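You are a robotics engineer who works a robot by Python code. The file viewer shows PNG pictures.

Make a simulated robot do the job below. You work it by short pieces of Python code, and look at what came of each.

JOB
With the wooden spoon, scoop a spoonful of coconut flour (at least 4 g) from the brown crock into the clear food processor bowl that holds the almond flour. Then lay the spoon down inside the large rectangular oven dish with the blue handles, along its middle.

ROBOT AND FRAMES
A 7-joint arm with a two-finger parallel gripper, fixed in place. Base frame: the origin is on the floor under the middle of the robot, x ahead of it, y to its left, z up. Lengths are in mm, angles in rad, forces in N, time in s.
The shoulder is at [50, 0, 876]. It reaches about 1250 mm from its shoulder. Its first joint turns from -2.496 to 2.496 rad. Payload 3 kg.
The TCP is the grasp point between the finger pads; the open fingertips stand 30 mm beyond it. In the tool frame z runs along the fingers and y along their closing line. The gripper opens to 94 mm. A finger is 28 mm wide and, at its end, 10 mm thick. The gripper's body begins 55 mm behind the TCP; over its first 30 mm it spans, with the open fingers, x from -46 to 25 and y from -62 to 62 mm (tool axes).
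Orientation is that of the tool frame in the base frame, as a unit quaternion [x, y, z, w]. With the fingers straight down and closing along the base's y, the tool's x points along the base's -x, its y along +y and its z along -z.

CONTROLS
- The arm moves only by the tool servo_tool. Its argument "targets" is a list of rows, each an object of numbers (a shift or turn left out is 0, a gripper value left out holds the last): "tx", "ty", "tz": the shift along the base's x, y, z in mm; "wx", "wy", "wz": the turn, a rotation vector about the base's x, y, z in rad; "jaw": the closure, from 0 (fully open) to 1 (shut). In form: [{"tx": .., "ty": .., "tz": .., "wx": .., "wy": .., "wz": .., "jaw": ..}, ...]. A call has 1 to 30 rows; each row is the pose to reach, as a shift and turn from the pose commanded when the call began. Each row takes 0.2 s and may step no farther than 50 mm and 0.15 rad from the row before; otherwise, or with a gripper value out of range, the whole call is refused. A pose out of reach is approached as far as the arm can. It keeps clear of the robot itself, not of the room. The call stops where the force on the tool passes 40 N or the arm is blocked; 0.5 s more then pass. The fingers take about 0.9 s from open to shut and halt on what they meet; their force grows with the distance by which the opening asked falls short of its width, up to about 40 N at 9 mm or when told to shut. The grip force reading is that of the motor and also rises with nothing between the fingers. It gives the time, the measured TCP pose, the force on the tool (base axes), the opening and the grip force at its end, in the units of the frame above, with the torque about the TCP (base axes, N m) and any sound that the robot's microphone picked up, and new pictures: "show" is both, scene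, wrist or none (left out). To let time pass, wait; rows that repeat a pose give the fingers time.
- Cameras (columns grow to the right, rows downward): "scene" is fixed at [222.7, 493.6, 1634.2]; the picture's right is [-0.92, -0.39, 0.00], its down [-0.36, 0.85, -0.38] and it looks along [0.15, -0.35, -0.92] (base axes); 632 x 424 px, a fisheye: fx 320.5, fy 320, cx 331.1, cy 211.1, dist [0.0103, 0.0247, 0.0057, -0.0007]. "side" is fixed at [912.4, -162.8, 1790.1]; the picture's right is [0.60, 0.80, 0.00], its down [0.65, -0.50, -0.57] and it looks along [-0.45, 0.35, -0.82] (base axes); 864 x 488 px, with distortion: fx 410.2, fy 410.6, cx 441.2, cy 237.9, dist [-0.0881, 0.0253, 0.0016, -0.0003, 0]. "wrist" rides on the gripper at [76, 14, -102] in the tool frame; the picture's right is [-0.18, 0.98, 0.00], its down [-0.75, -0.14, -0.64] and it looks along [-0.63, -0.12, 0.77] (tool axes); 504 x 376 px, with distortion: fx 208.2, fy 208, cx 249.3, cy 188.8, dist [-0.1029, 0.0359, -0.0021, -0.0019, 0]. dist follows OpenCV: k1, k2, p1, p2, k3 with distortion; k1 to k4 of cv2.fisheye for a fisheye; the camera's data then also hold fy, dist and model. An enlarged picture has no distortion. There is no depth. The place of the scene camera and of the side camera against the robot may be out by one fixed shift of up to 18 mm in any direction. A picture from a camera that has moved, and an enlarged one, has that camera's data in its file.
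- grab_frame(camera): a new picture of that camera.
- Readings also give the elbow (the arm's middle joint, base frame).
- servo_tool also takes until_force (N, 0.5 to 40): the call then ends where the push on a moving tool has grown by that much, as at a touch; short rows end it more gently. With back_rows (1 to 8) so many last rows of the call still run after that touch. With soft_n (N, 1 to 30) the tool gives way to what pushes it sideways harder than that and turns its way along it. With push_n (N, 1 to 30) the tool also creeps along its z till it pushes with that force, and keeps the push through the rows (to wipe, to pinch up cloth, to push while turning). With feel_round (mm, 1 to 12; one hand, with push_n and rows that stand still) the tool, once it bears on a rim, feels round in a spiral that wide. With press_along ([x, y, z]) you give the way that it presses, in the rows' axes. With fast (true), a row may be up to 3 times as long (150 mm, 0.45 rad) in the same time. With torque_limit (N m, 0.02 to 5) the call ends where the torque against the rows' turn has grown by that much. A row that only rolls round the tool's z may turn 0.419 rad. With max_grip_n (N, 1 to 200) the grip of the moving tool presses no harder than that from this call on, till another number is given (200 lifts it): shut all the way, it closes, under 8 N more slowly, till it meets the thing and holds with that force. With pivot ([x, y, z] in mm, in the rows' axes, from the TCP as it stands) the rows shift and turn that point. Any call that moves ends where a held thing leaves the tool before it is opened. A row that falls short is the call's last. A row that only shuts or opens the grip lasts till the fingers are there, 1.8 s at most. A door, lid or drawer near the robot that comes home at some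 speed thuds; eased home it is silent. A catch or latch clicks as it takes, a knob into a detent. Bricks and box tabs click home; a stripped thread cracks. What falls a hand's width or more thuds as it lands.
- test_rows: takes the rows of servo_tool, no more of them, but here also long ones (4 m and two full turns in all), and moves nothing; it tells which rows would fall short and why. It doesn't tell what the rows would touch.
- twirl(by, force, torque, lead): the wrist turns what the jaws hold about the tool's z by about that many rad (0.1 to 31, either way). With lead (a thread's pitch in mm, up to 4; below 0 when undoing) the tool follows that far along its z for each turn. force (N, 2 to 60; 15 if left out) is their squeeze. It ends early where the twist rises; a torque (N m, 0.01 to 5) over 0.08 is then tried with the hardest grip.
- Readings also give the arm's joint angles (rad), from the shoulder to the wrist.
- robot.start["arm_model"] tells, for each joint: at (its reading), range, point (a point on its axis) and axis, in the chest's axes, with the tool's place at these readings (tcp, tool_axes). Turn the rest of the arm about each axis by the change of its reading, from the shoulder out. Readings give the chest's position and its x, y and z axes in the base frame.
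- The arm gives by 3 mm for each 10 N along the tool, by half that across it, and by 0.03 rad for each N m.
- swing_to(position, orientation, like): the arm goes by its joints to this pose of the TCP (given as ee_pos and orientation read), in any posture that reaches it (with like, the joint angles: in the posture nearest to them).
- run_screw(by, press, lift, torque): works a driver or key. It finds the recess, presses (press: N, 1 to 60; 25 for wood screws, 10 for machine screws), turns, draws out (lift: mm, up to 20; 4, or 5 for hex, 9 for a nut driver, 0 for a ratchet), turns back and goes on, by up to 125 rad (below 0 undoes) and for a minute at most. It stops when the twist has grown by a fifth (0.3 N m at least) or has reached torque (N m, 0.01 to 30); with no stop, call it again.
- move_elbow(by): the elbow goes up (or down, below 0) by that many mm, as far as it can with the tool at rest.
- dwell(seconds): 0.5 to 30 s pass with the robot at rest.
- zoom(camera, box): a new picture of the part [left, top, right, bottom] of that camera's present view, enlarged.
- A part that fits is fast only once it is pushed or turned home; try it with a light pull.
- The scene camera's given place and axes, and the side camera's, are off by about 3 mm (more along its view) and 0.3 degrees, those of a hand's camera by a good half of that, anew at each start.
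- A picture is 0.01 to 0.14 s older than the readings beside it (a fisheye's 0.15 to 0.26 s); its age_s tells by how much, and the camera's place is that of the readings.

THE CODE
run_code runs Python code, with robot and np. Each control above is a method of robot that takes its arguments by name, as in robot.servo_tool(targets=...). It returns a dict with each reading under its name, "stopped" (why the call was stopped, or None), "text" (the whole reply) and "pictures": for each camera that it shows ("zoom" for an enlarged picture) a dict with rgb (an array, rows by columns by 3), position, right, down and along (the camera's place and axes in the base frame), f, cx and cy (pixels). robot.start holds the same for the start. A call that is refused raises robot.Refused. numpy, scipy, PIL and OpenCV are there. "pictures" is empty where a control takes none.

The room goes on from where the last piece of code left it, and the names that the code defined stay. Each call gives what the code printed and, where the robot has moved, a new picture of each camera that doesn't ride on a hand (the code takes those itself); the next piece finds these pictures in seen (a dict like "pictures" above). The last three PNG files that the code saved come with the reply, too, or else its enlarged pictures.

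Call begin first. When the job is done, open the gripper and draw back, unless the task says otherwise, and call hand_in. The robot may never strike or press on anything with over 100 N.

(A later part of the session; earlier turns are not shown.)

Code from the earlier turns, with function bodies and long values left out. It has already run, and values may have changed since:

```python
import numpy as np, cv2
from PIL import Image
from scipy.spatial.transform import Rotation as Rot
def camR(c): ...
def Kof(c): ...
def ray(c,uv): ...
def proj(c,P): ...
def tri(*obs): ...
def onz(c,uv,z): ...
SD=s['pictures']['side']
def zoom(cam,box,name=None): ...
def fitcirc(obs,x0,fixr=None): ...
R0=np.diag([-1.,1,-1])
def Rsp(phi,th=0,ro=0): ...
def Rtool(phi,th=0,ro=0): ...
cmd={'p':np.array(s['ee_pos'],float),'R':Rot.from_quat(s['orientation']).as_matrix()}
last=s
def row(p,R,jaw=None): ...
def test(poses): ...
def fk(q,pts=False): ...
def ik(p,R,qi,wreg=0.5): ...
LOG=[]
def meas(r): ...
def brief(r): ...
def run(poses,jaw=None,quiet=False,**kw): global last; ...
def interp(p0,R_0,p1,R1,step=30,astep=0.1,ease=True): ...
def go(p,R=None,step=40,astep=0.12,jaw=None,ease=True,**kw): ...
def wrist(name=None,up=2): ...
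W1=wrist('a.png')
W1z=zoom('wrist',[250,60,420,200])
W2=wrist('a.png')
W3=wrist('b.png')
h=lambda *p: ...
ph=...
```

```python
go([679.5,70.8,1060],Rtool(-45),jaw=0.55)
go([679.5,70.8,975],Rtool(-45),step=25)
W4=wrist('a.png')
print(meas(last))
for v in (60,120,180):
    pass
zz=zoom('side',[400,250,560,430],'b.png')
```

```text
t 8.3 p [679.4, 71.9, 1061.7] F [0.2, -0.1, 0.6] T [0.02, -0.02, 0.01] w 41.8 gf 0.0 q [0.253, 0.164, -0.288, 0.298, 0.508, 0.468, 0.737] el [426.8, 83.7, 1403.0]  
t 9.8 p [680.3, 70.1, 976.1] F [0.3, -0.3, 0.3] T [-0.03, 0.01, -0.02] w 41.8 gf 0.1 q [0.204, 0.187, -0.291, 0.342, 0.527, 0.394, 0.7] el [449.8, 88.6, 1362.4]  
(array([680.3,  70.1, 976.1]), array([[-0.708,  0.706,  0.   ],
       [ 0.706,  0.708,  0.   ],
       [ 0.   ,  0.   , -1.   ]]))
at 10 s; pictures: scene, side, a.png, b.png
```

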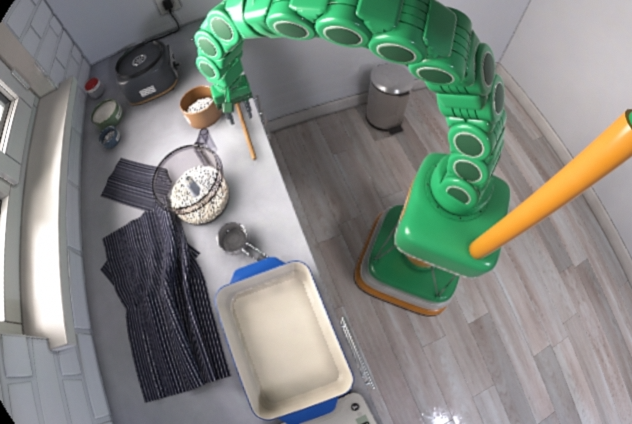

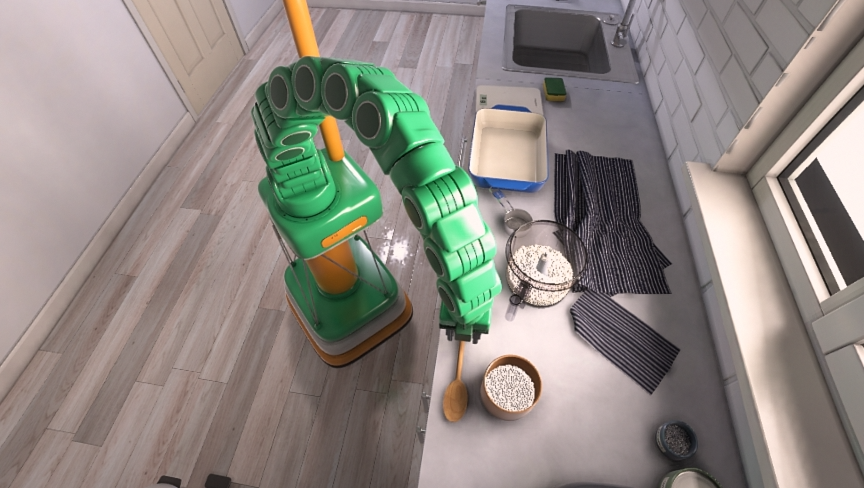

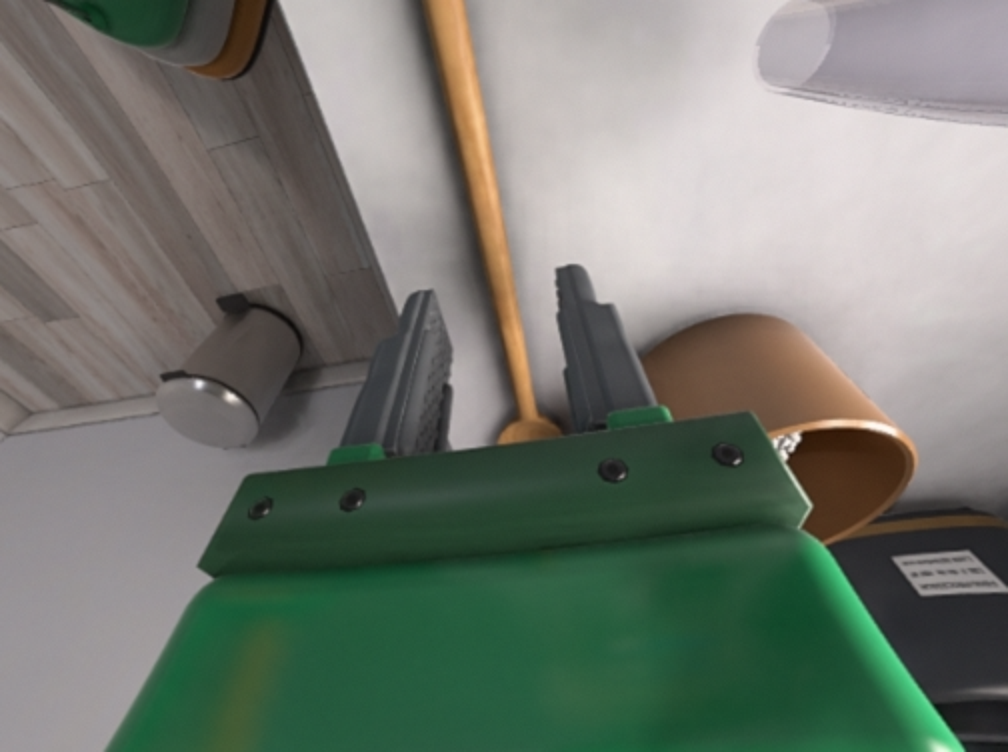

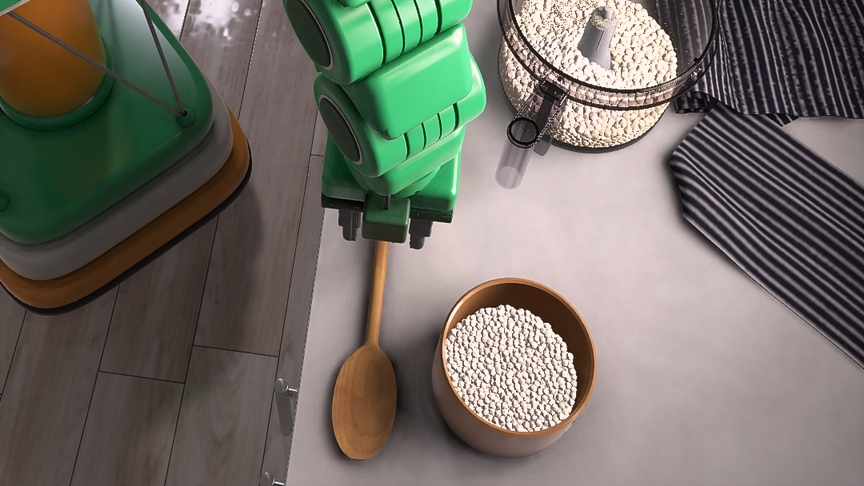

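```python
CC=np.array([824.,75.])
def pose_tip(tip,phi,th,ro=0,L=170,N=22):
    S=Rsp(phi,th,ro); return (np.array(tip,float)-L*S[:,0]+N*S[:,2],S@R0)
for phi in [-70,-80,-90,-100,-110,-120,80,90,100,110,120]:
    u=np.array([np.cos(np.radians(phi)),np.sin(np.radians(phi))])
    T=lambda s_,z:[*(CC+u*s_),z]
    ps=[([679.5,70.8,1080],Rtool(-45)),([679.5,70.8,1100],Rtool(phi/2-22)),pose_tip(T(0,1040),phi,35),pose_tip(T(-30,1000),phi,70),pose_tip(T(-30,908),phi,70),pose_tip(T(45,908),phi,42),pose_tip(T(48,960),phi,20),pose_tip(T(48,1000),phi,8),pose_tip(T(48,1070),phi,8)]
    print(phi,test(ps))
```

```text
-70 would fall short: row 4, 5 (row 4: joint 6 at its end (1 is at the shoulder); short by 60.0 mm and 0.611 rad; another posture of the arm reaches the last pose)
-80 every row is in reach
-90 every row is in reach
-100 would fall short: row 9 (row 9: joint 6 at its end (1 is at the shoulder); short by 16.0 mm and 0.0 rad; no clear posture reaches the last pose from here; it does with the tool turned by [0.262, -0.052, 0.0] rad about the base axes)
-110 would fall short: row 9 (row 9: joint 6 at its end (1 is at the shoulder); short by 35.0 mm and 0.0 rad; no clear posture reaches the last pose from here; it does with the tool turned by [0.244, -0.087, 0.0] rad about the base axes)
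-120 would fall short: row 9 (row 9: joint 6 at its end (1 is at the shoulder); short by 68.0 mm and 0.0 rad; no clear posture reaches the last pose from here; it does with the tool turned by [0.227, -0.122, 0.0] rad about the base axes)
80 would fall short: row 3, 4, 5, 6 (row 3: joint 6 at its end (1 is at the shoulder); short by 56.0 mm and 0.384 rad; another posture of the arm reaches the last pose)
90 every row is in reach
100 every row is in reach
110 would fall short: row 9 (row 9: joint 6 at its end (1 is at the shoulder); short by 10.0 mm and 0.0 rad; no clear posture reaches the last pose from here; it does with the tool turned by [0.087, -0.244, 0.035] rad about the base axes)
120 would fall short: row 9 (row 9: joint 6 at its end (1 is at the shoulder); short by 37.0 mm and 0.0 rad; no clear posture reaches the last pose from here; it does with the tool turned by [0.122, -0.227, 0.035] rad about the base axes)
at 10 s; pictures: scene, side
```

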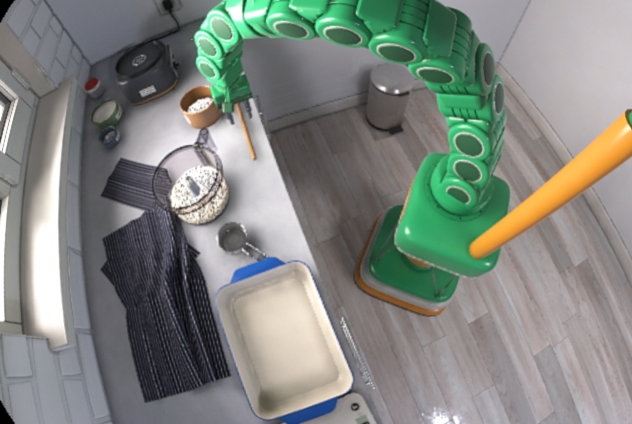

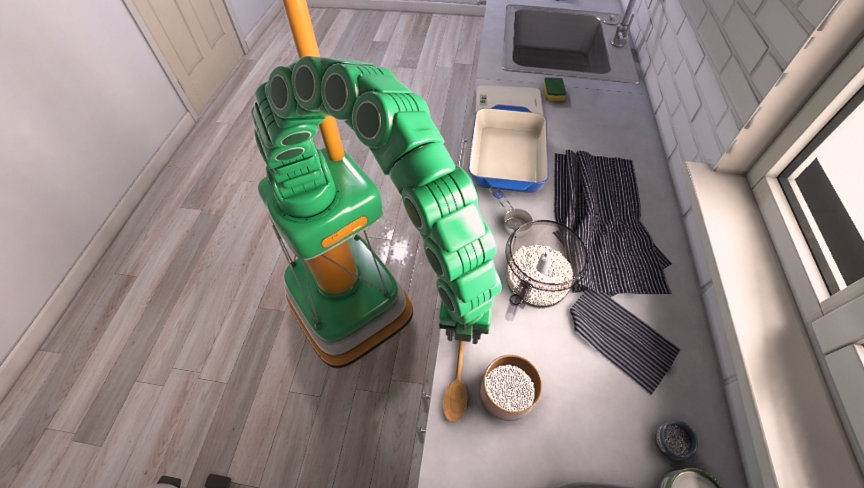

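```python
go([679.5,70.8,946],step=15)
r=run([(np.array([679.5,70.8,946-1.5*i]),Rtool(-45)) for i in range(1,16)],until_force=3)
print(r['text'])
W5=wrist('a.png')
```

```text
t 11.0 p [680.3, 71.2, 945.8] F [-0.3, 0.6, -0.1] T [-0.02, 0.0, 0.0] w 41.8 gf 0.1 q [0.188, 0.199, -0.29, 0.354, 0.534, 0.368, 0.689] el [457.7, 92.7, 1344.0]  
t 12.7 p [680.3, 71.7, 938.8] F [0.6, -0.5, 1.2] T [0.01, 0.07, 0.03] w 42.0 gf 0.1 q [0.187, 0.201, -0.29, 0.354, 0.534, 0.365, 0.689] el [463.7, 89.6, 1341.3] STOP stopped in row 6: the force on the tool changed by as much as was asked; the commanded pose now lies on the row's line, as far along as the tool got
time_s: 12.7
ee_pos: [680.3, 71.7, 938.8]
orientation: [0.382, 0.924, -0.001, 0.0]
wrist_force: [0.6, -0.5, 1.2]
ft_torque: [0.01, 0.07, 0.03]
grip_width: 42.0
gripper_force: 0.1
joint angles: [0.187, 0.201, -0.29, 0.354, 0.534, 0.365, 0.689]
elbow: [463.7, 89.6, 1341.3]
joints allow a turn about the tool's z of: [2.269, -4.014]
chest position: [0.9, -0.3, 960.4]
chest axes: [[1.0, 0.0004, -0.0001], [-0.0004, 1.0, 0.0], [0.0001, 0.0, 1.0]]
stopped in row 6: the force on the tool changed by as much as was asked; the commanded pose now lies on the row's line, as far along as the tool got
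at 13 s; pictures: scene, side, a.png
```

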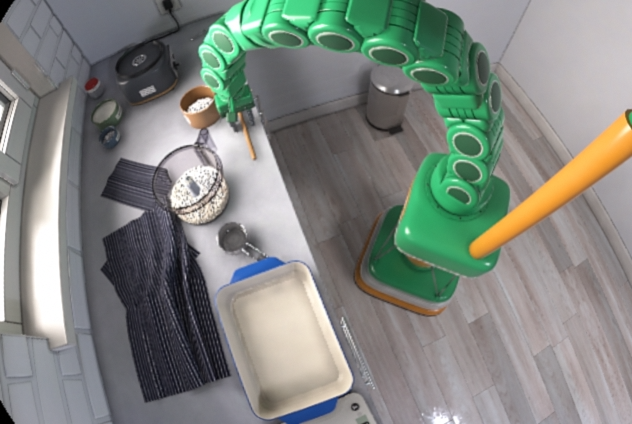

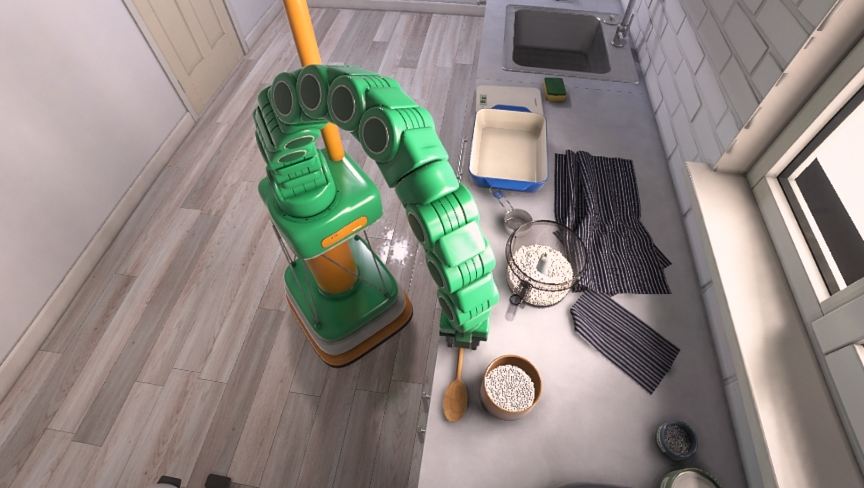

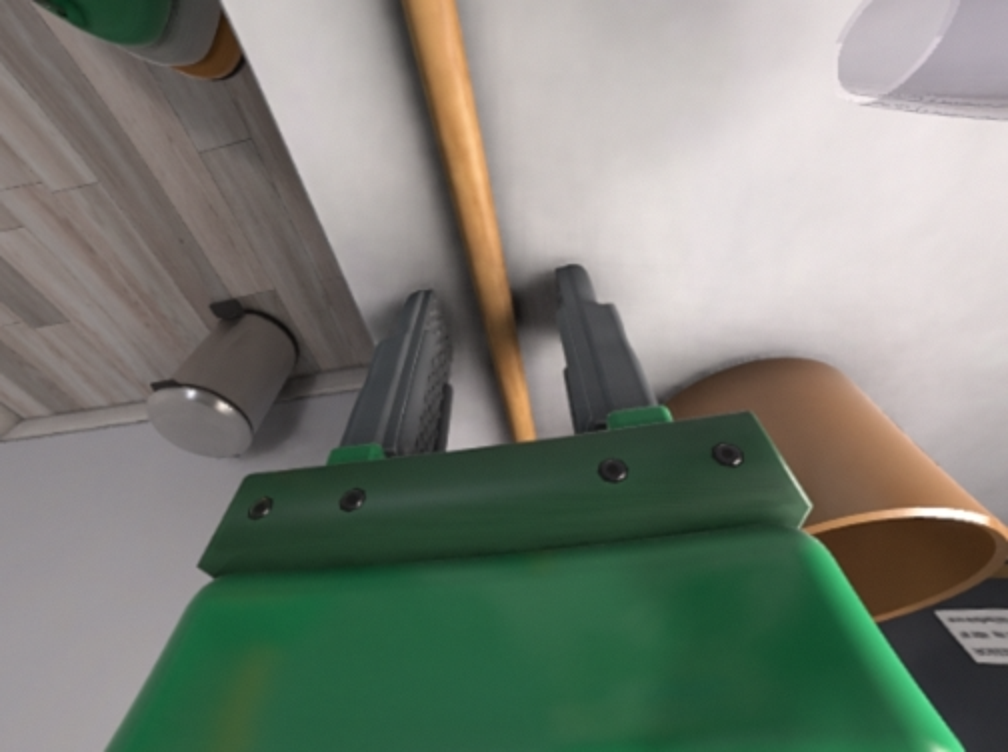

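```python
p=cmd['p'].copy()
run([(p+[0,0,-1.5],cmd['R'])]*4)
run([(p+[-0.3,-0.7,1.0],Rtool(-45))]*4)
```

```text
t 13.6 p [680.4, 71.8, 938.7] F [-1.0, -0.1, 3.0] T [0.0, 0.07, -0.03] w 42.0 gf 0.2 q [0.188, 0.201, -0.291, 0.354, 0.532, 0.367, 0.689] el [463.7, 89.6, 1341.3]  
t 14.5 p [680.7, 70.7, 941.7] F [0.0, -0.4, 0.0] T [-0.01, -0.01, 0.01] w 41.7 gf 0.2 q [0.187, 0.199, -0.29, 0.356, 0.534, 0.365, 0.688] el [465.0, 87.7, 1342.8]
at 15 s; pictures: scene, side
```

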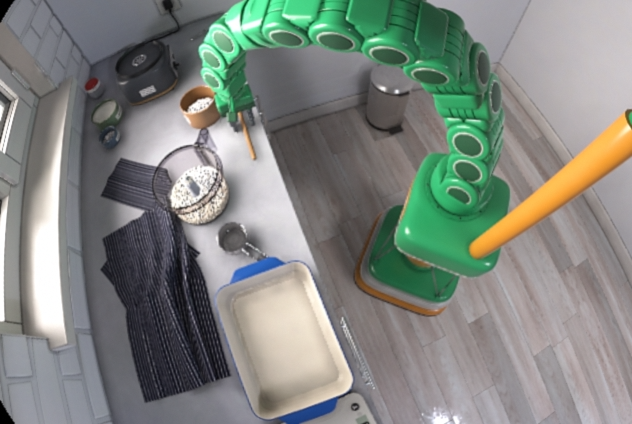

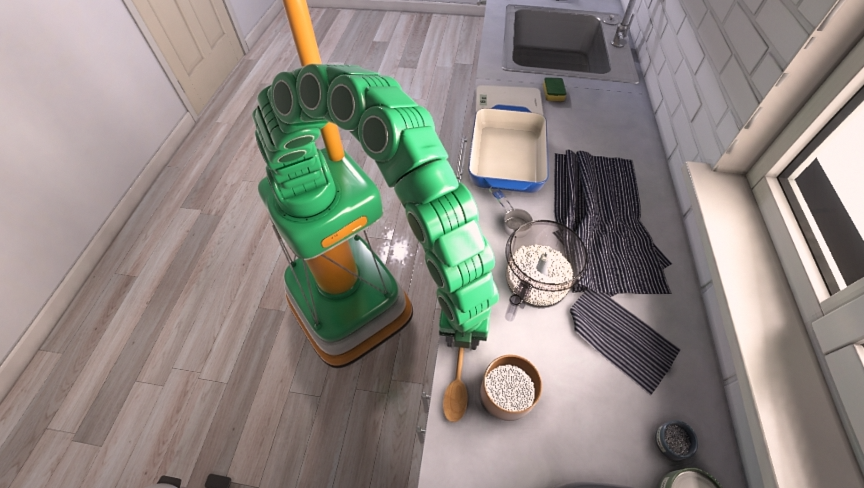

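```python
cmd['p']=meas(last)[0]
run([(cmd['p']+[-0.5,0,-2.2],Rtool(-45))]*4)
run([(cmd['p'],cmd['R'])]*2,jaw=0.78)
run([(cmd['p'],cmd['R'])]*6,jaw=1.0)
W6=wrist('a.png')
GR=meas(last)
G1=zoom('side',[420,330,510,430],'b.png')
G2=zoom('scene',[205,75,285,170],'c.png')
```

```text
t 15.4 p [677.7, 71.1, 939.6] F [-0.1, -0.2, 3.0] T [-0.04, 0.07, 0.02] w 42.2 gf 0.3 q [0.185, 0.199, -0.29, 0.356, 0.534, 0.365, 0.688] el [459.7, 91.0, 1341.4]  
t 16.2 p [677.7, 71.1, 939.6] F [-0.4, -0.3, 3.3] T [0.02, 0.05, -0.04] w 21.1 gf 0.0 q [0.185, 0.199, -0.29, 0.356, 0.534, 0.365, 0.688] el [459.7, 91.0, 1341.4]  
t 17.8 p [677.6, 71.0, 939.6] F [-1.1, -0.9, 4.2] T [0.01, -0.01, -0.04] w 10.3 gf 40.5 q [0.185, 0.199, -0.29, 0.356, 0.534, 0.365, 0.688] el [459.7, 91.0, 1341.4]
at 18 s; pictures: scene, side, a.png, b.png, c.png
```

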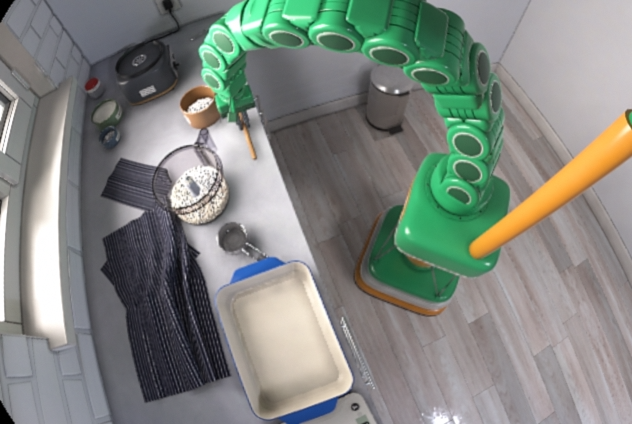

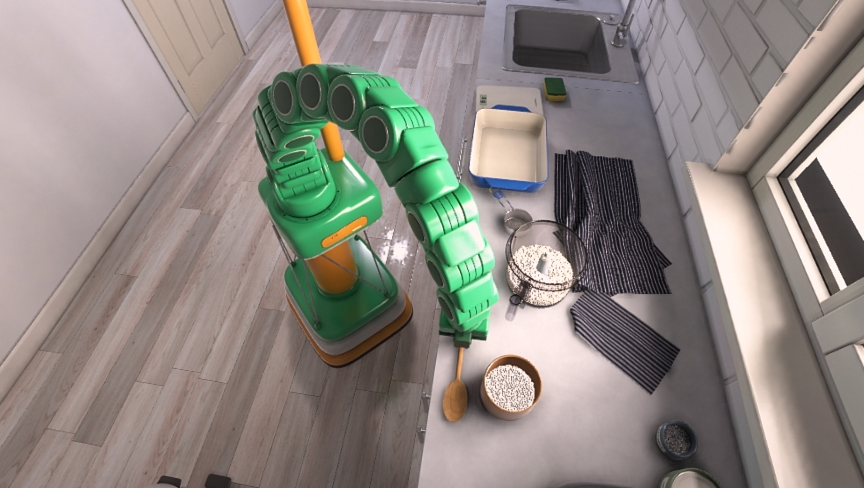

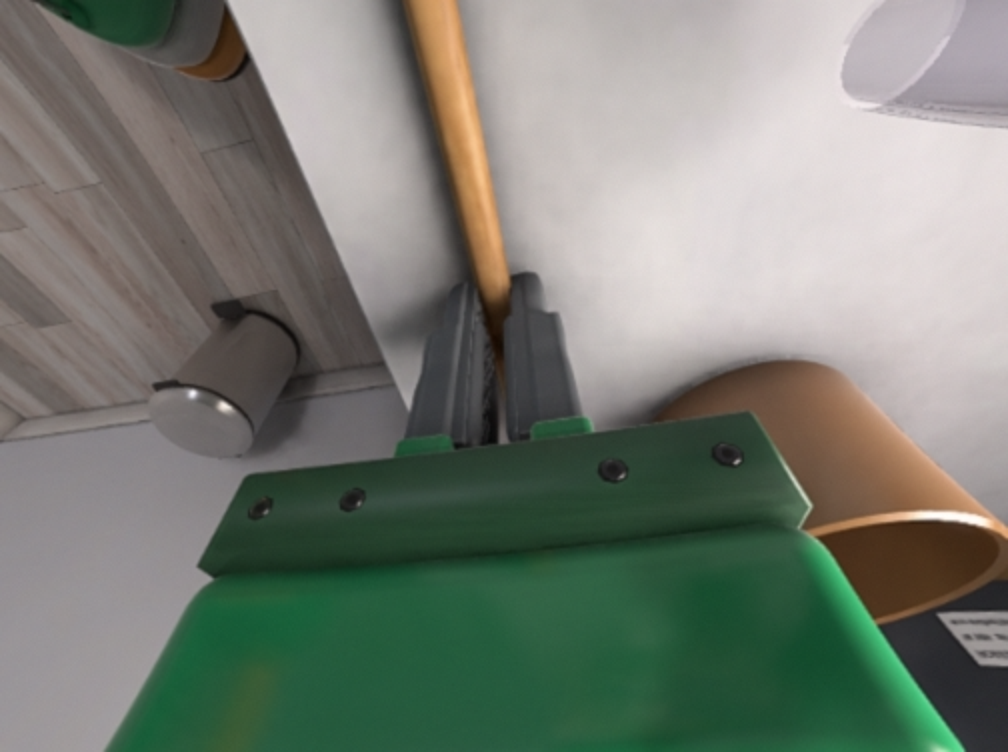

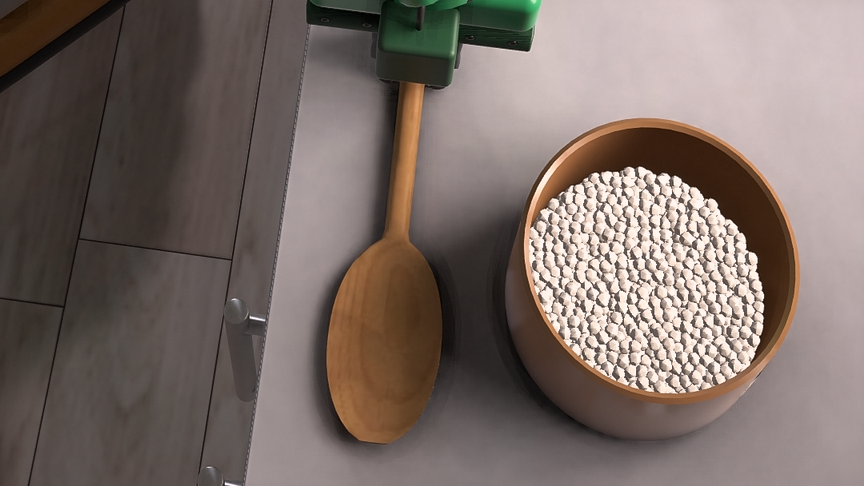

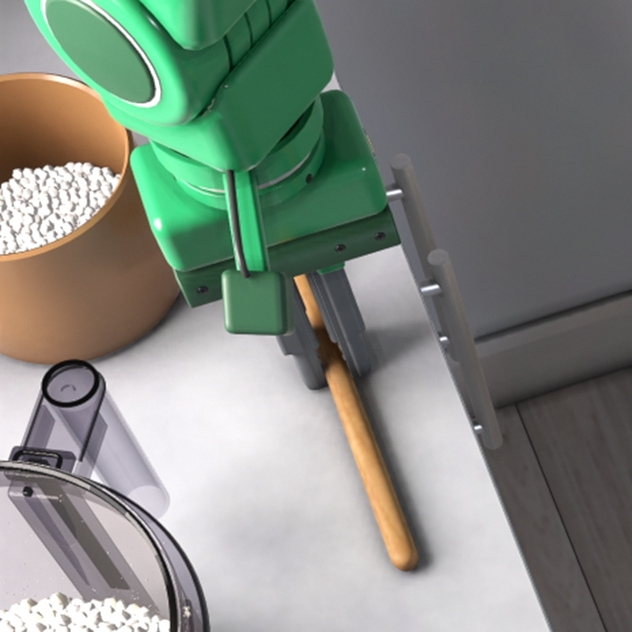

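```python
go(cmd['p']+[0,0,30],step=12,quiet=True)
go([660,60,1130],Rtool(-45),step=35)
L1=zoom('side',[400,300,560,480],'a.png'); L1p=meas(last)
L1s=zoom('scene',[170,0,300,130]); 
H=np.array([720,-70,1200.]);v=np.array(SD['position'])-H;v/=np.linalg.norm(v)
u=np.array([0,-1,0.]);u-=v*(u@v);u/=np.linalg.norm(u);n=np.cross(u,v)
if n[2]<0: v=-v;n=-n
S=np.c_[u,v,n];print(S,np.linalg.det(S))
Pp=H-130*u+22*n
print(Pp,test([([680,70,1180],Rtool(-90)),(Pp,S@R0)]))
```

```text
t 20.9 p [657.0, 59.4, 1129.6] F [-0.3, 0.1, -0.5] T [-0.02, 0.03, -0.01] w 10.3 gf 40.1 q [0.255, 0.14, -0.251, 0.283, 0.457, 0.515, 0.735] el [396.5, 72.5, 1441.8]  
[[-0.046  0.307 -0.951]
 [-0.989 -0.148  0.   ]
 [-0.141  0.94   0.31 ]] 1.0000000000000002
[ 705.043   58.571 1225.096] every row is in reach
at 21 s; pictures: scene, side, a.png
```

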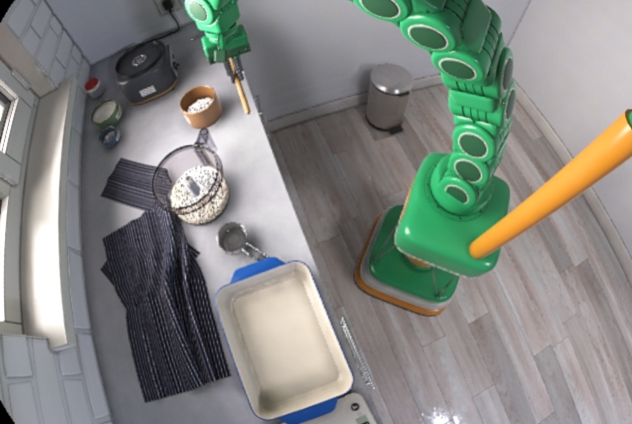

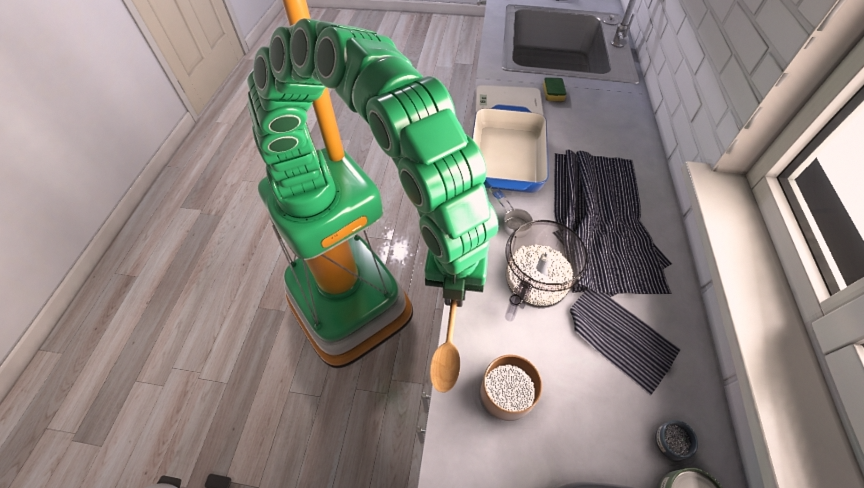

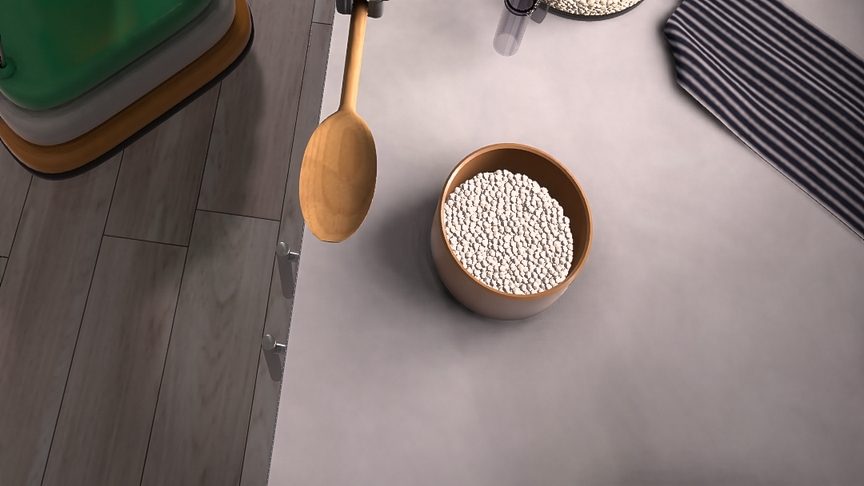

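```python
go([680,70,1180],Rtool(-90),quiet=True)
go(Pp,S@R0)
L2p=meas(last)
uv=proj(SD,[H,Pp]);print(uv)
c=uv[0]
L2=zoom('side',[c[0]-45,c[1]-45,c[0]+45,c[1]+45],'a.png')
c=uv[1]
L2b=zoom('side',[c[0]-110,c[1]-110,c[0]+110,c[1]+110],'b.png')
```

```text
t 27.2 p [704.7, 58.4, 1224.8] F [0.4, -0.4, -0.4] T [0.04, -0.03, 0.0] w 10.4 gf 40.3 q [-0.183, 0.01, 0.091, 0.559, 0.517, -0.155, 1.131] el [265.9, 1.3, 1455.2]  
[[412.546 349.464]
 [474.072 287.714]]
at 27 s; pictures: scene, side, a.png, b.png
```

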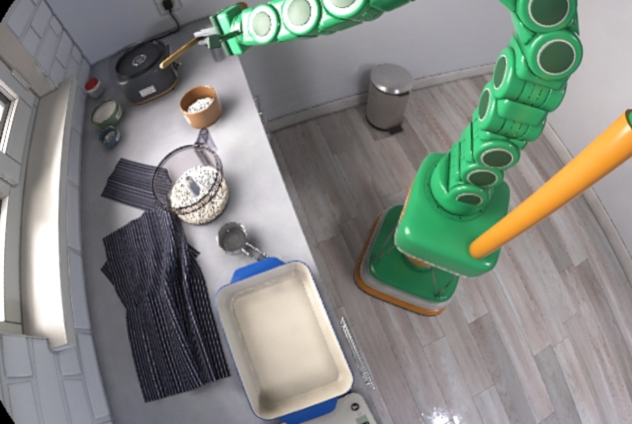

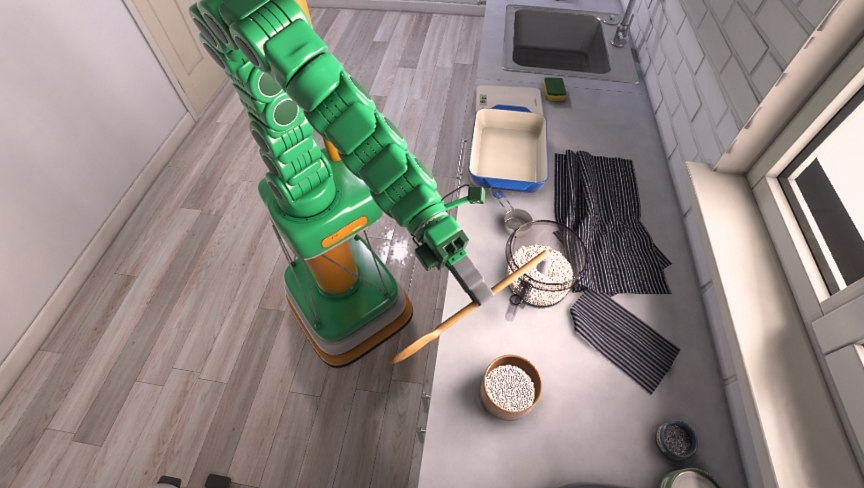

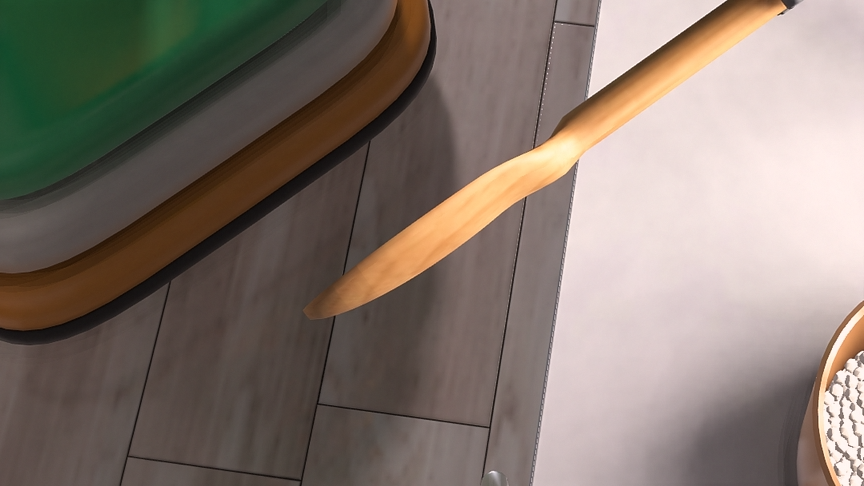

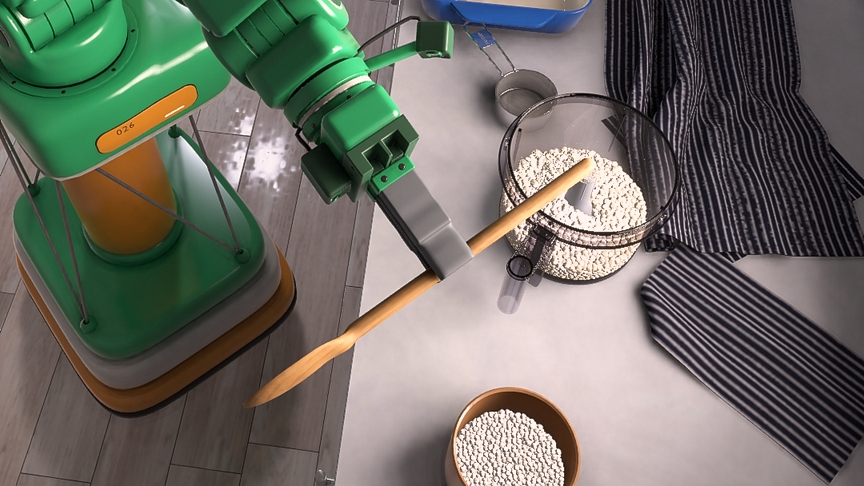

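```python
def onplane(c,uv,P,nrm,off=np.zeros(3)):
    d=ray(c,uv);p=np.array(c['position'])+off;return p+d*((P-p)@nrm)/(d@nrm)
def intool(c,uv,pose,axis=1,val=0,off=np.zeros(3)):
    p,R=pose;P=onplane(c,uv,p+R[:,axis]*val,R[:,axis],off);return R.T@(P-p)
for off in (np.zeros(3),np.array([3,-3.5,-3.])):
    print('off',off)
    for nm,uv in [('tiptop',(304,308)),('tipbot',(311,320)),('b',(335,316)),('b',(380,296)),('b',(430,267)),('b',(480,231)),('b',(520,200)),('b',(560,178)),('b',(585,151)),('b',(680,85)),('b',(770,19)),('t',(345,274)),('t',(400,233)),('t',(460,190)),('t',(500,164)),('t',(540,146)),('t',(565,117)),('t',(640,63)),('t',(720,5))]:
        print(nm,intool(L2,uv,L2p,off=off).round(1))
    for uv in [(441,280),(473,258)]: print('finger',[intool(L2b,uv,L2p,val=vv,off=off).round(1) for vv in (-12,12)])
    print('end',intool(L2b,(593,162),L2p,off=off))
    for nm,uv in [('tip',(331,241)),('l',(300,180)),('r',(377,165)),('neck',(348,110))]:
        print(nm,intool(L1,uv,L1p,2,21,off).round(1))
print(GR[1].T@(np.array([798.5,-51,918])-GR[0]))
```

```text
off [0. 0. 0.]
tiptop [-168.9    0.    17. ]
tipbot [-169.1   -0.    20.8]
b [-163.1   -0.    23.7]
b [-150.1    0.    26.4]
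b [-134.5   -0.    27.9]
b [-117.7    0.    27.9]
b [-103.8    0.    27.4]
b [-91.2  -0.   28.9]
b [-81.1  -0.   26.9]
b [-48.3   0.   27.4]
b [-15.9   0.   27.2]
t [-154.8    0.    16. ]
t [-136.3   -0.    15.6]
t [-116.1   -0.    15.5]
t [-102.9    0.    16.1]
t [-90.8   0.   18.5]
t [-80.4   0.   16. ]
t [-54.1   0.   15.9]
t [-25.5  -0.   15.7]
finger [array([ -7.3, -12. ,  27.4]), array([-11.8,  12. ,  27.3])]
finger [array([ 21.3, -12. ,  28. ]), array([15.8, 12. , 27.9])]
end [135.      0.     22.265]
tip [-167.9    2.3   21. ]
l [-133.4  -22.3   21. ]
r [-117.2   25.5   21. ]
neck [-83.3   2.4  21. ]
off [ 3.  -3.5 -3. ]
tiptop [-172.6    0.    20.8]
tipbot [-172.7    0.    24.6]
b [-166.8    0.    27.5]
b [-153.8    0.    30.2]
b [-138.3   -0.    31.7]
b [-121.5    0.    31.7]
b [-107.6    0.    31.2]
b [-95.    0.   32.7]
b [-85.   -0.   30.7]
b [-52.2   0.   31.2]
b [-19.9  -0.   30.9]
t [-158.5    0.    19.8]
t [-140.     0.    19.4]
t [-119.8   -0.    19.3]
t [-106.7   -0.    19.9]
t [-94.6   0.   22.3]
t [-84.3   0.   19.8]
t [-58.    0.   19.7]
t [-29.5   0.   19.5]
finger [array([-11.3, -12. ,  31.2]), array([-15.8,  12. ,  31.1])]
finger [array([ 17.3, -12. ,  31.8]), array([11.7, 12. , 31.7])]
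end [130.679  -0.     26.055]
tip [-173.3    2.1   21. ]
l [-138.8  -22.4   21. ]
r [-122.7   25.1   21. ]
neck [-89.1   2.2  21. ]
[-171.755   -1.011   21.6  ]
at 27 s; pictures: none, as the robot has not moved
```

```python
TIP=np.array([-173.2,0,21.])
xs=np.array([-173.3,-171,-167.4,-162,-154.4,-146,-138.8,-131,-122,-114,-108,-100,-95,-89])
bot=np.interp(xs,[-173.3,-167.4,-154.4,-138.8,-122,-108,-89],[23.1,26,28.7,30.2,30.2,29.7,30.5])
hw=np.maximum(6,24.8*np.sqrt(np.clip(1-((xs+131.5)/43.2)**2,0,1)))
SP=[]
for x,b,w_ in zip(xs,bot,hw):
    for a in np.linspace(-np.pi/2,np.pi/2,11): SP.append([x,w_*np.sin(a),22+(b-22)*np.cos(a)])
    SP+= [[x,w_,18.5],[x,-w_,18.5]]
for x in np.arange(-88,132,2.):
    for a in np.linspace(0,2*np.pi,8,endpoint=False): SP.append([x,5.8*np.sin(a),24+5.8*np.cos(a)])
SP=np.array(SP)
CC=np.array([824.3,74.7]);RIM=981.5;RI=52.5;FLOOR=913.5;PHI=-90
def ptip(tip,phi,th,ro=0):
    R=Rtool(phi,th,ro);return (np.array(tip,float)-R@TIP,R)
def pc(s_,z,th,lat=0):
    u=np.array([np.cos(np.radians(PHI)),np.sin(np.radians(PHI))]);v=np.array([-u[1],u[0]])
    return ptip([*(CC+u*s_+v*lat),z],PHI,th)
def clear(pose):
    P=SP@pose[1].T+pose[0];u=np.array([np.cos(np.radians(PHI)),np.sin(np.radians(PHI))])
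    rr=np.linalg.norm(P[:,:2]-CC,axis=1);ss=(P[:,:2]-CC)@u
    dr=np.maximum(RI-rr,rr-56);dz=P[:,2]-RIM
    d=np.where(dz<0,RI-rr,np.hypot(np.maximum(dr,0),dz))
    return d[ss<0].min() if (ss<0).any() else 99,d[ss>0].min() if (ss>0).any() else 99,P[:,2].min()-FLOOR
from scipy.optimize import brentq
def thmin(s_,z,c=3):
    for th in np.arange(90,0,-0.5):
        if clear(pc(s_,z,th))[0]<c: return th+0.5
    return 0
for s_,z in [(-30,917),(-25,917),(-20,917),(-10,917),(0,917),(10,917),(20,917),(30,917),(40,917),(48,917),(49,925),(49,935),(49,945),(49,955),(49,965),(49,975),(49,985),(49,995)]:
    th=thmin(s_,z);print(s_,z,th,np.round(clear(pc(s_,z,th)),1))
for PHI in (-85,-90,-95):
    print(PHI,test([([680,70,1200],Rtool(-90)),pc(0,1060,35),pc(-24,1010,80),pc(-24,915,80),pc(10,915,55),pc(49,915,38),pc(49,960,18),pc(49,1000,3),pc(49,1050,2)]))
PHI=-90
```

```text
-30 917 80.5 [ 3.1 99.   3.1]
-25 917 76.0 [ 3.2 99.   2.9]
-20 917 72.5 [ 3.2 99.   2.8]
-10 917 65.5 [ 3.3 99.   2.5]
0 917 59.5 [ 3.6 42.4  2.3]
10 917 53.5 [ 3.1 31.5  2.2]
20 917 49.0 [ 3.7 28.8  2. ]
30 917 44.5 [ 3.1 20.1  1.9]
40 917 41.0 [ 3.3 10.3  1.8]
48 917 38.5 [3.3 2.5 1.8]
49 925 35.0 [3.2 1.6 9.7]
49 935 31.0 [ 3.6  1.7 19.6]
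49 945 26.5 [ 3.8  1.9 29.6]
49 955 21.5 [ 3.9  2.1 39. ]
49 965 16.0 [ 3.4  2.3 48.3]
49 975 10.5 [ 3.3  2.6 57.4]
49 985 5.0 [ 3.6  3.8 65.3]
49 995 0 [ 4.7 11.7 72. ]
-85 every row is in reach
-90 every row is in reach
-95 every row is in reach
at 27 s; pictures: scene, side
```

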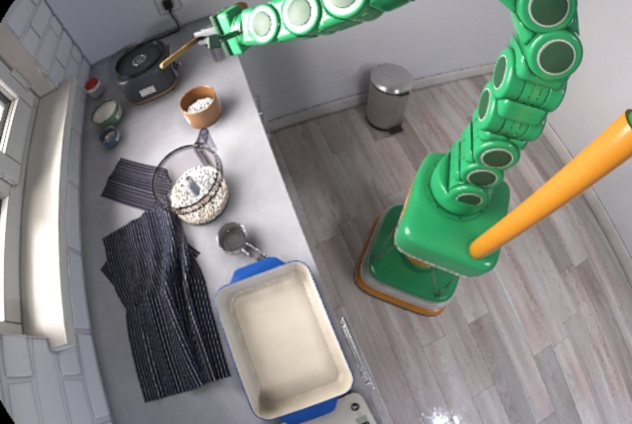

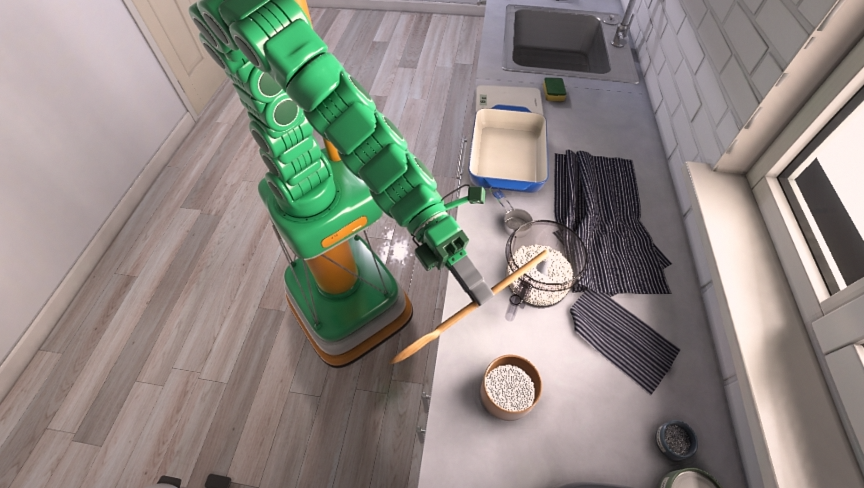

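```python
go([700,90,1200],Rtool(-90),quiet=True)
go(*pc(10,1050,35),quiet=True)
go(*pc(10,995,35),step=20)
def tipnow(r=None):
    p,R=meas(r or last);return p+R@TIP
def state():
    p,R=meas(last);S=R@R0.T
    print('tip',tipnow().round(1),'ypr',Rot.from_matrix(S).as_euler('ZYX',degrees=True).round(1),'err',(p-cmd['p']).round(1),'clear',np.round(clear((p,R)),1))
state()
def overlay(c,name,off=np.zeros(3)):
    im=c['rgb'].copy();p,R=meas(last)
    for uv in proj(c,SP[:182]@R.T+p-off): cv2.circle(im,(int(round(uv[0])),int(round(uv[1]))),1,(255,0,0),-1)
    a=np.linspace(0,2*np.pi,60)
    for uv in proj(c,np.c_[CC[0]+RI*np.cos(a),CC[1]+RI*np.sin(a),RIM+0*a]-off): cv2.circle(im,(int(round(uv[0])),int(round(uv[1]))),1,(0,255,0),-1)
    Image.fromarray(im).save(name)
OFF=np.array([3,-3.5,-3.])
M1=zoom('side',[465,340,555,430]);overlay(M1,'a.png',OFF)
M2=zoom('scene',[165,65,245,140]);overlay(M2,'b.png',OFF)
```

```text
t 34.5 p [823.1, 194.3, 1111.7] F [0.0, 0.2, 0.0] T [0.01, 0.01, 0.01] w 10.4 gf 39.6 q [0.264, 0.337, -0.178, 0.082, 0.803, 0.564, 1.751] el [559.5, -7.0, 1320.1]  
tip [822.8  64.4 995.2] ypr [-90.1  35.   -0.1] err [-1.2 -0.2  0.2] clear [36.4 38.6 79.9]
at 35 s; pictures: scene, side, a.png, b.png
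```

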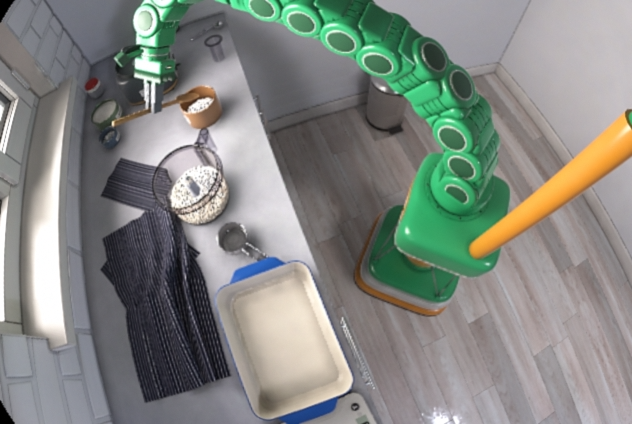

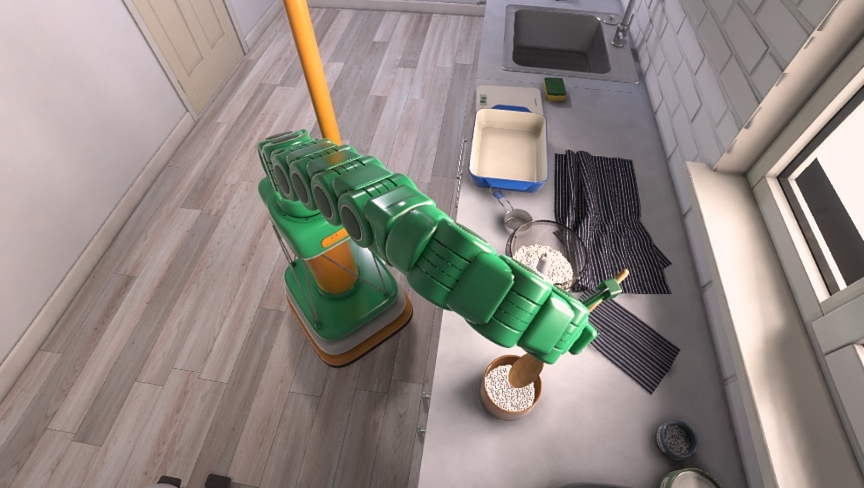

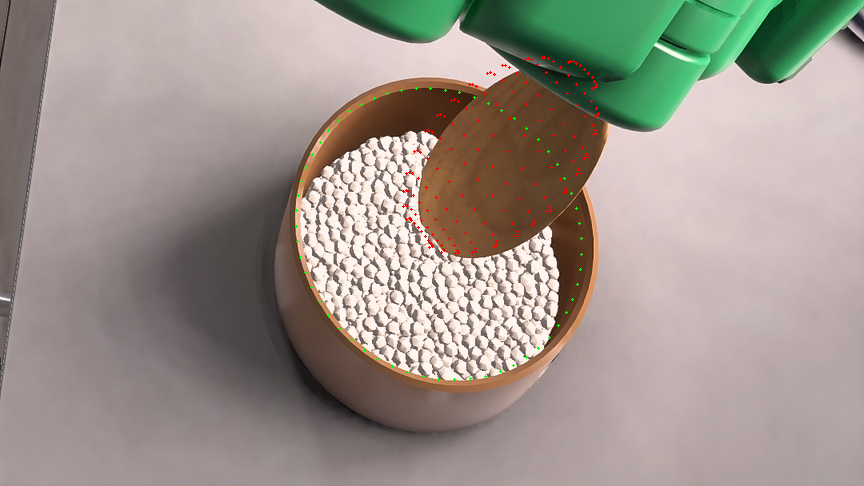

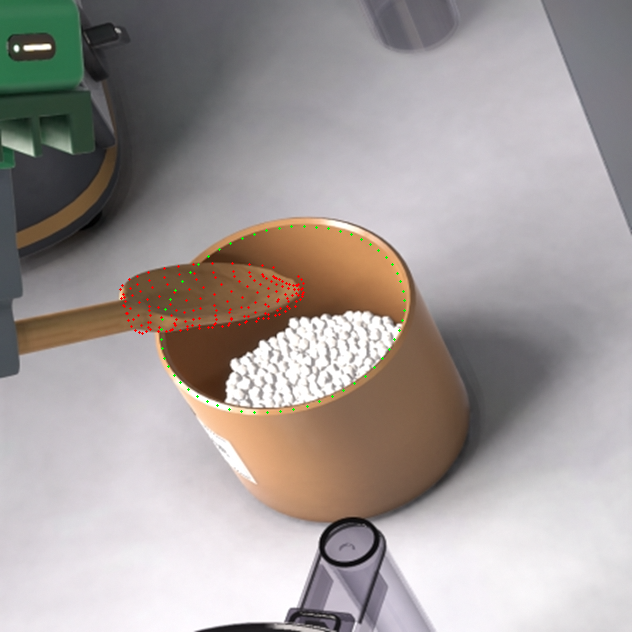

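```python
CC=np.array([823.2,73.3])
def path(keys,dl=8,da=3):
    out=[]
    for a,b in zip(keys[:-1],keys[1:]):
        a=np.array(a,float);b=np.array(b,float)
        n=max(1,int(np.ceil(max(np.linalg.norm((b-a)[:2])/dl,abs(b[2]-a[2])/da))))
        out+=[pc(*(a+(b-a)*i/n)) for i in range(1,n+1)]
    return out
run(path([(10,995,35),(-5,1000,55),(-18,995,76)],dl=15,da=3.5))
state()
run(path([(-18,995,76),(-21,942,76)],dl=8),until_force=4)
state()
M2=zoom('scene',[165,65,245,140]);overlay(M2,'b.png',OFF)
```

```text
t 37.4 p [822.3, 112.0, 1165.4] F [0.5, -0.3, -0.2] T [-0.01, -0.02, 0.01] w 10.4 gf 40.1 q [0.171, 0.339, 0.056, 0.173, 1.225, 0.595, 1.37] el [557.9, -127.6, 1280.0]  
tip [822.5  90.6 992.2] ypr [-89.8  76.    0.3] err [-0.9 -0.8 -2.7] clear [31.6 99.  78.1]
t 39.9 p [822.2, 115.4, 1114.5] F [-0.6, 0.6, -0.6] T [0.0, -0.01, 0.01] w 10.4 gf 39.5 q [0.166, 0.347, 0.058, 0.194, 1.208, 0.581, 1.264] el [565.3, -127.4, 1258.6]  
tip [822.2  93.8 941.4] ypr [-90.  76.   0.] err [-1.  -0.4 -0.6] clear [10.4 99.  27.3]
at 40 s; pictures: scene, side, b.png
```

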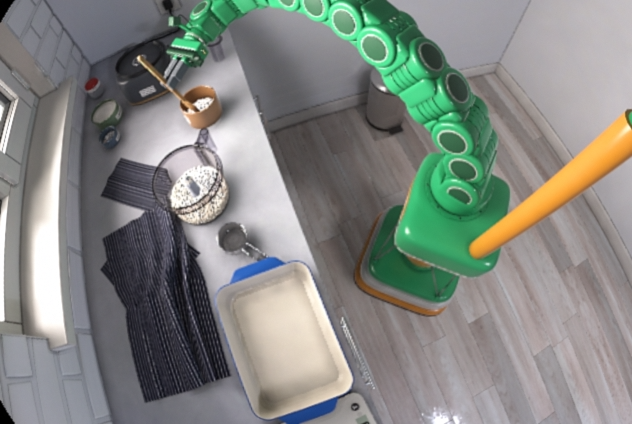

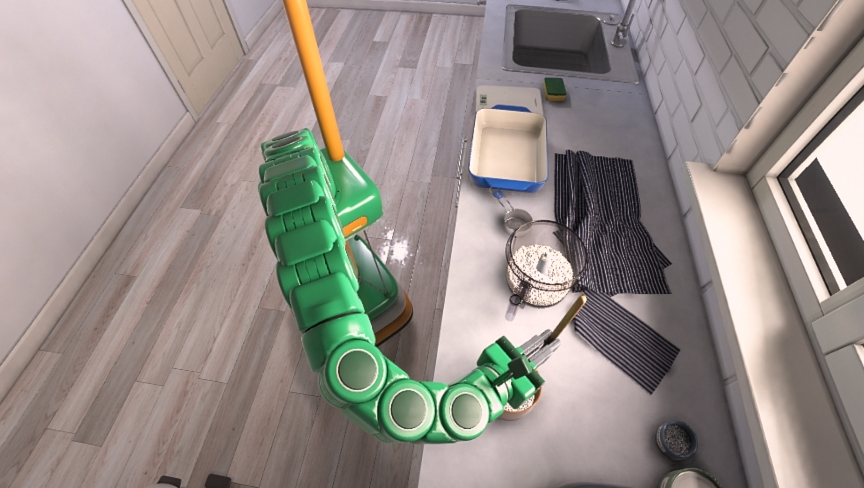

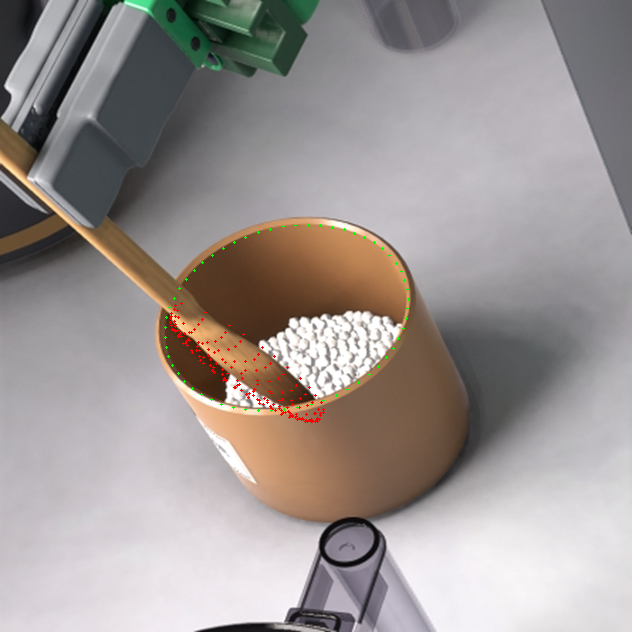

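```python
run(path([(-21,942,76),(-22,911,76)],dl=2),until_force=3)
state()
r=robot.dwell(seconds=0.6);last=r;brief(r);state()
M2=zoom('scene',[165,65,245,140]);overlay(M2,'b.png',OFF)
```

```text
t 43.9 p [821.2, 115.7, 1083.5] F [0.0, 0.2, 2.4] T [-0.08, -0.02, 0.02] w 10.4 gf 40.6 q [0.162, 0.354, 0.058, 0.204, 1.197, 0.574, 1.21] el [571.7, -124.5, 1244.5] STOP stopped in row 16: the force on the tool changed by as much as was asked; the commanded pose now lies on the row's line, as far along as the tool got
tip [821.4  93.6 910.4] ypr [-89.8  75.8   0.3] err [0. 0. 0.] clear [ 4.7 99.  -3.7]
t 44.6 p [821.2, 115.6, 1083.5] F [-0.4, -0.2, 2.0] T [-0.09, 0.0, 0.0] w 10.4 gf 39.6 q [0.162, 0.354, 0.058, 0.204, 1.197, 0.574, 1.21] el [571.7, -124.5, 1244.5]  
tip [821.4  93.5 910.4] ypr [-89.8  75.8   0.3] err [ 0.  -0.1  0. ] clear [ 4.8 99.  -3.7]
at 45 s; pictures: scene, side, b.png
```

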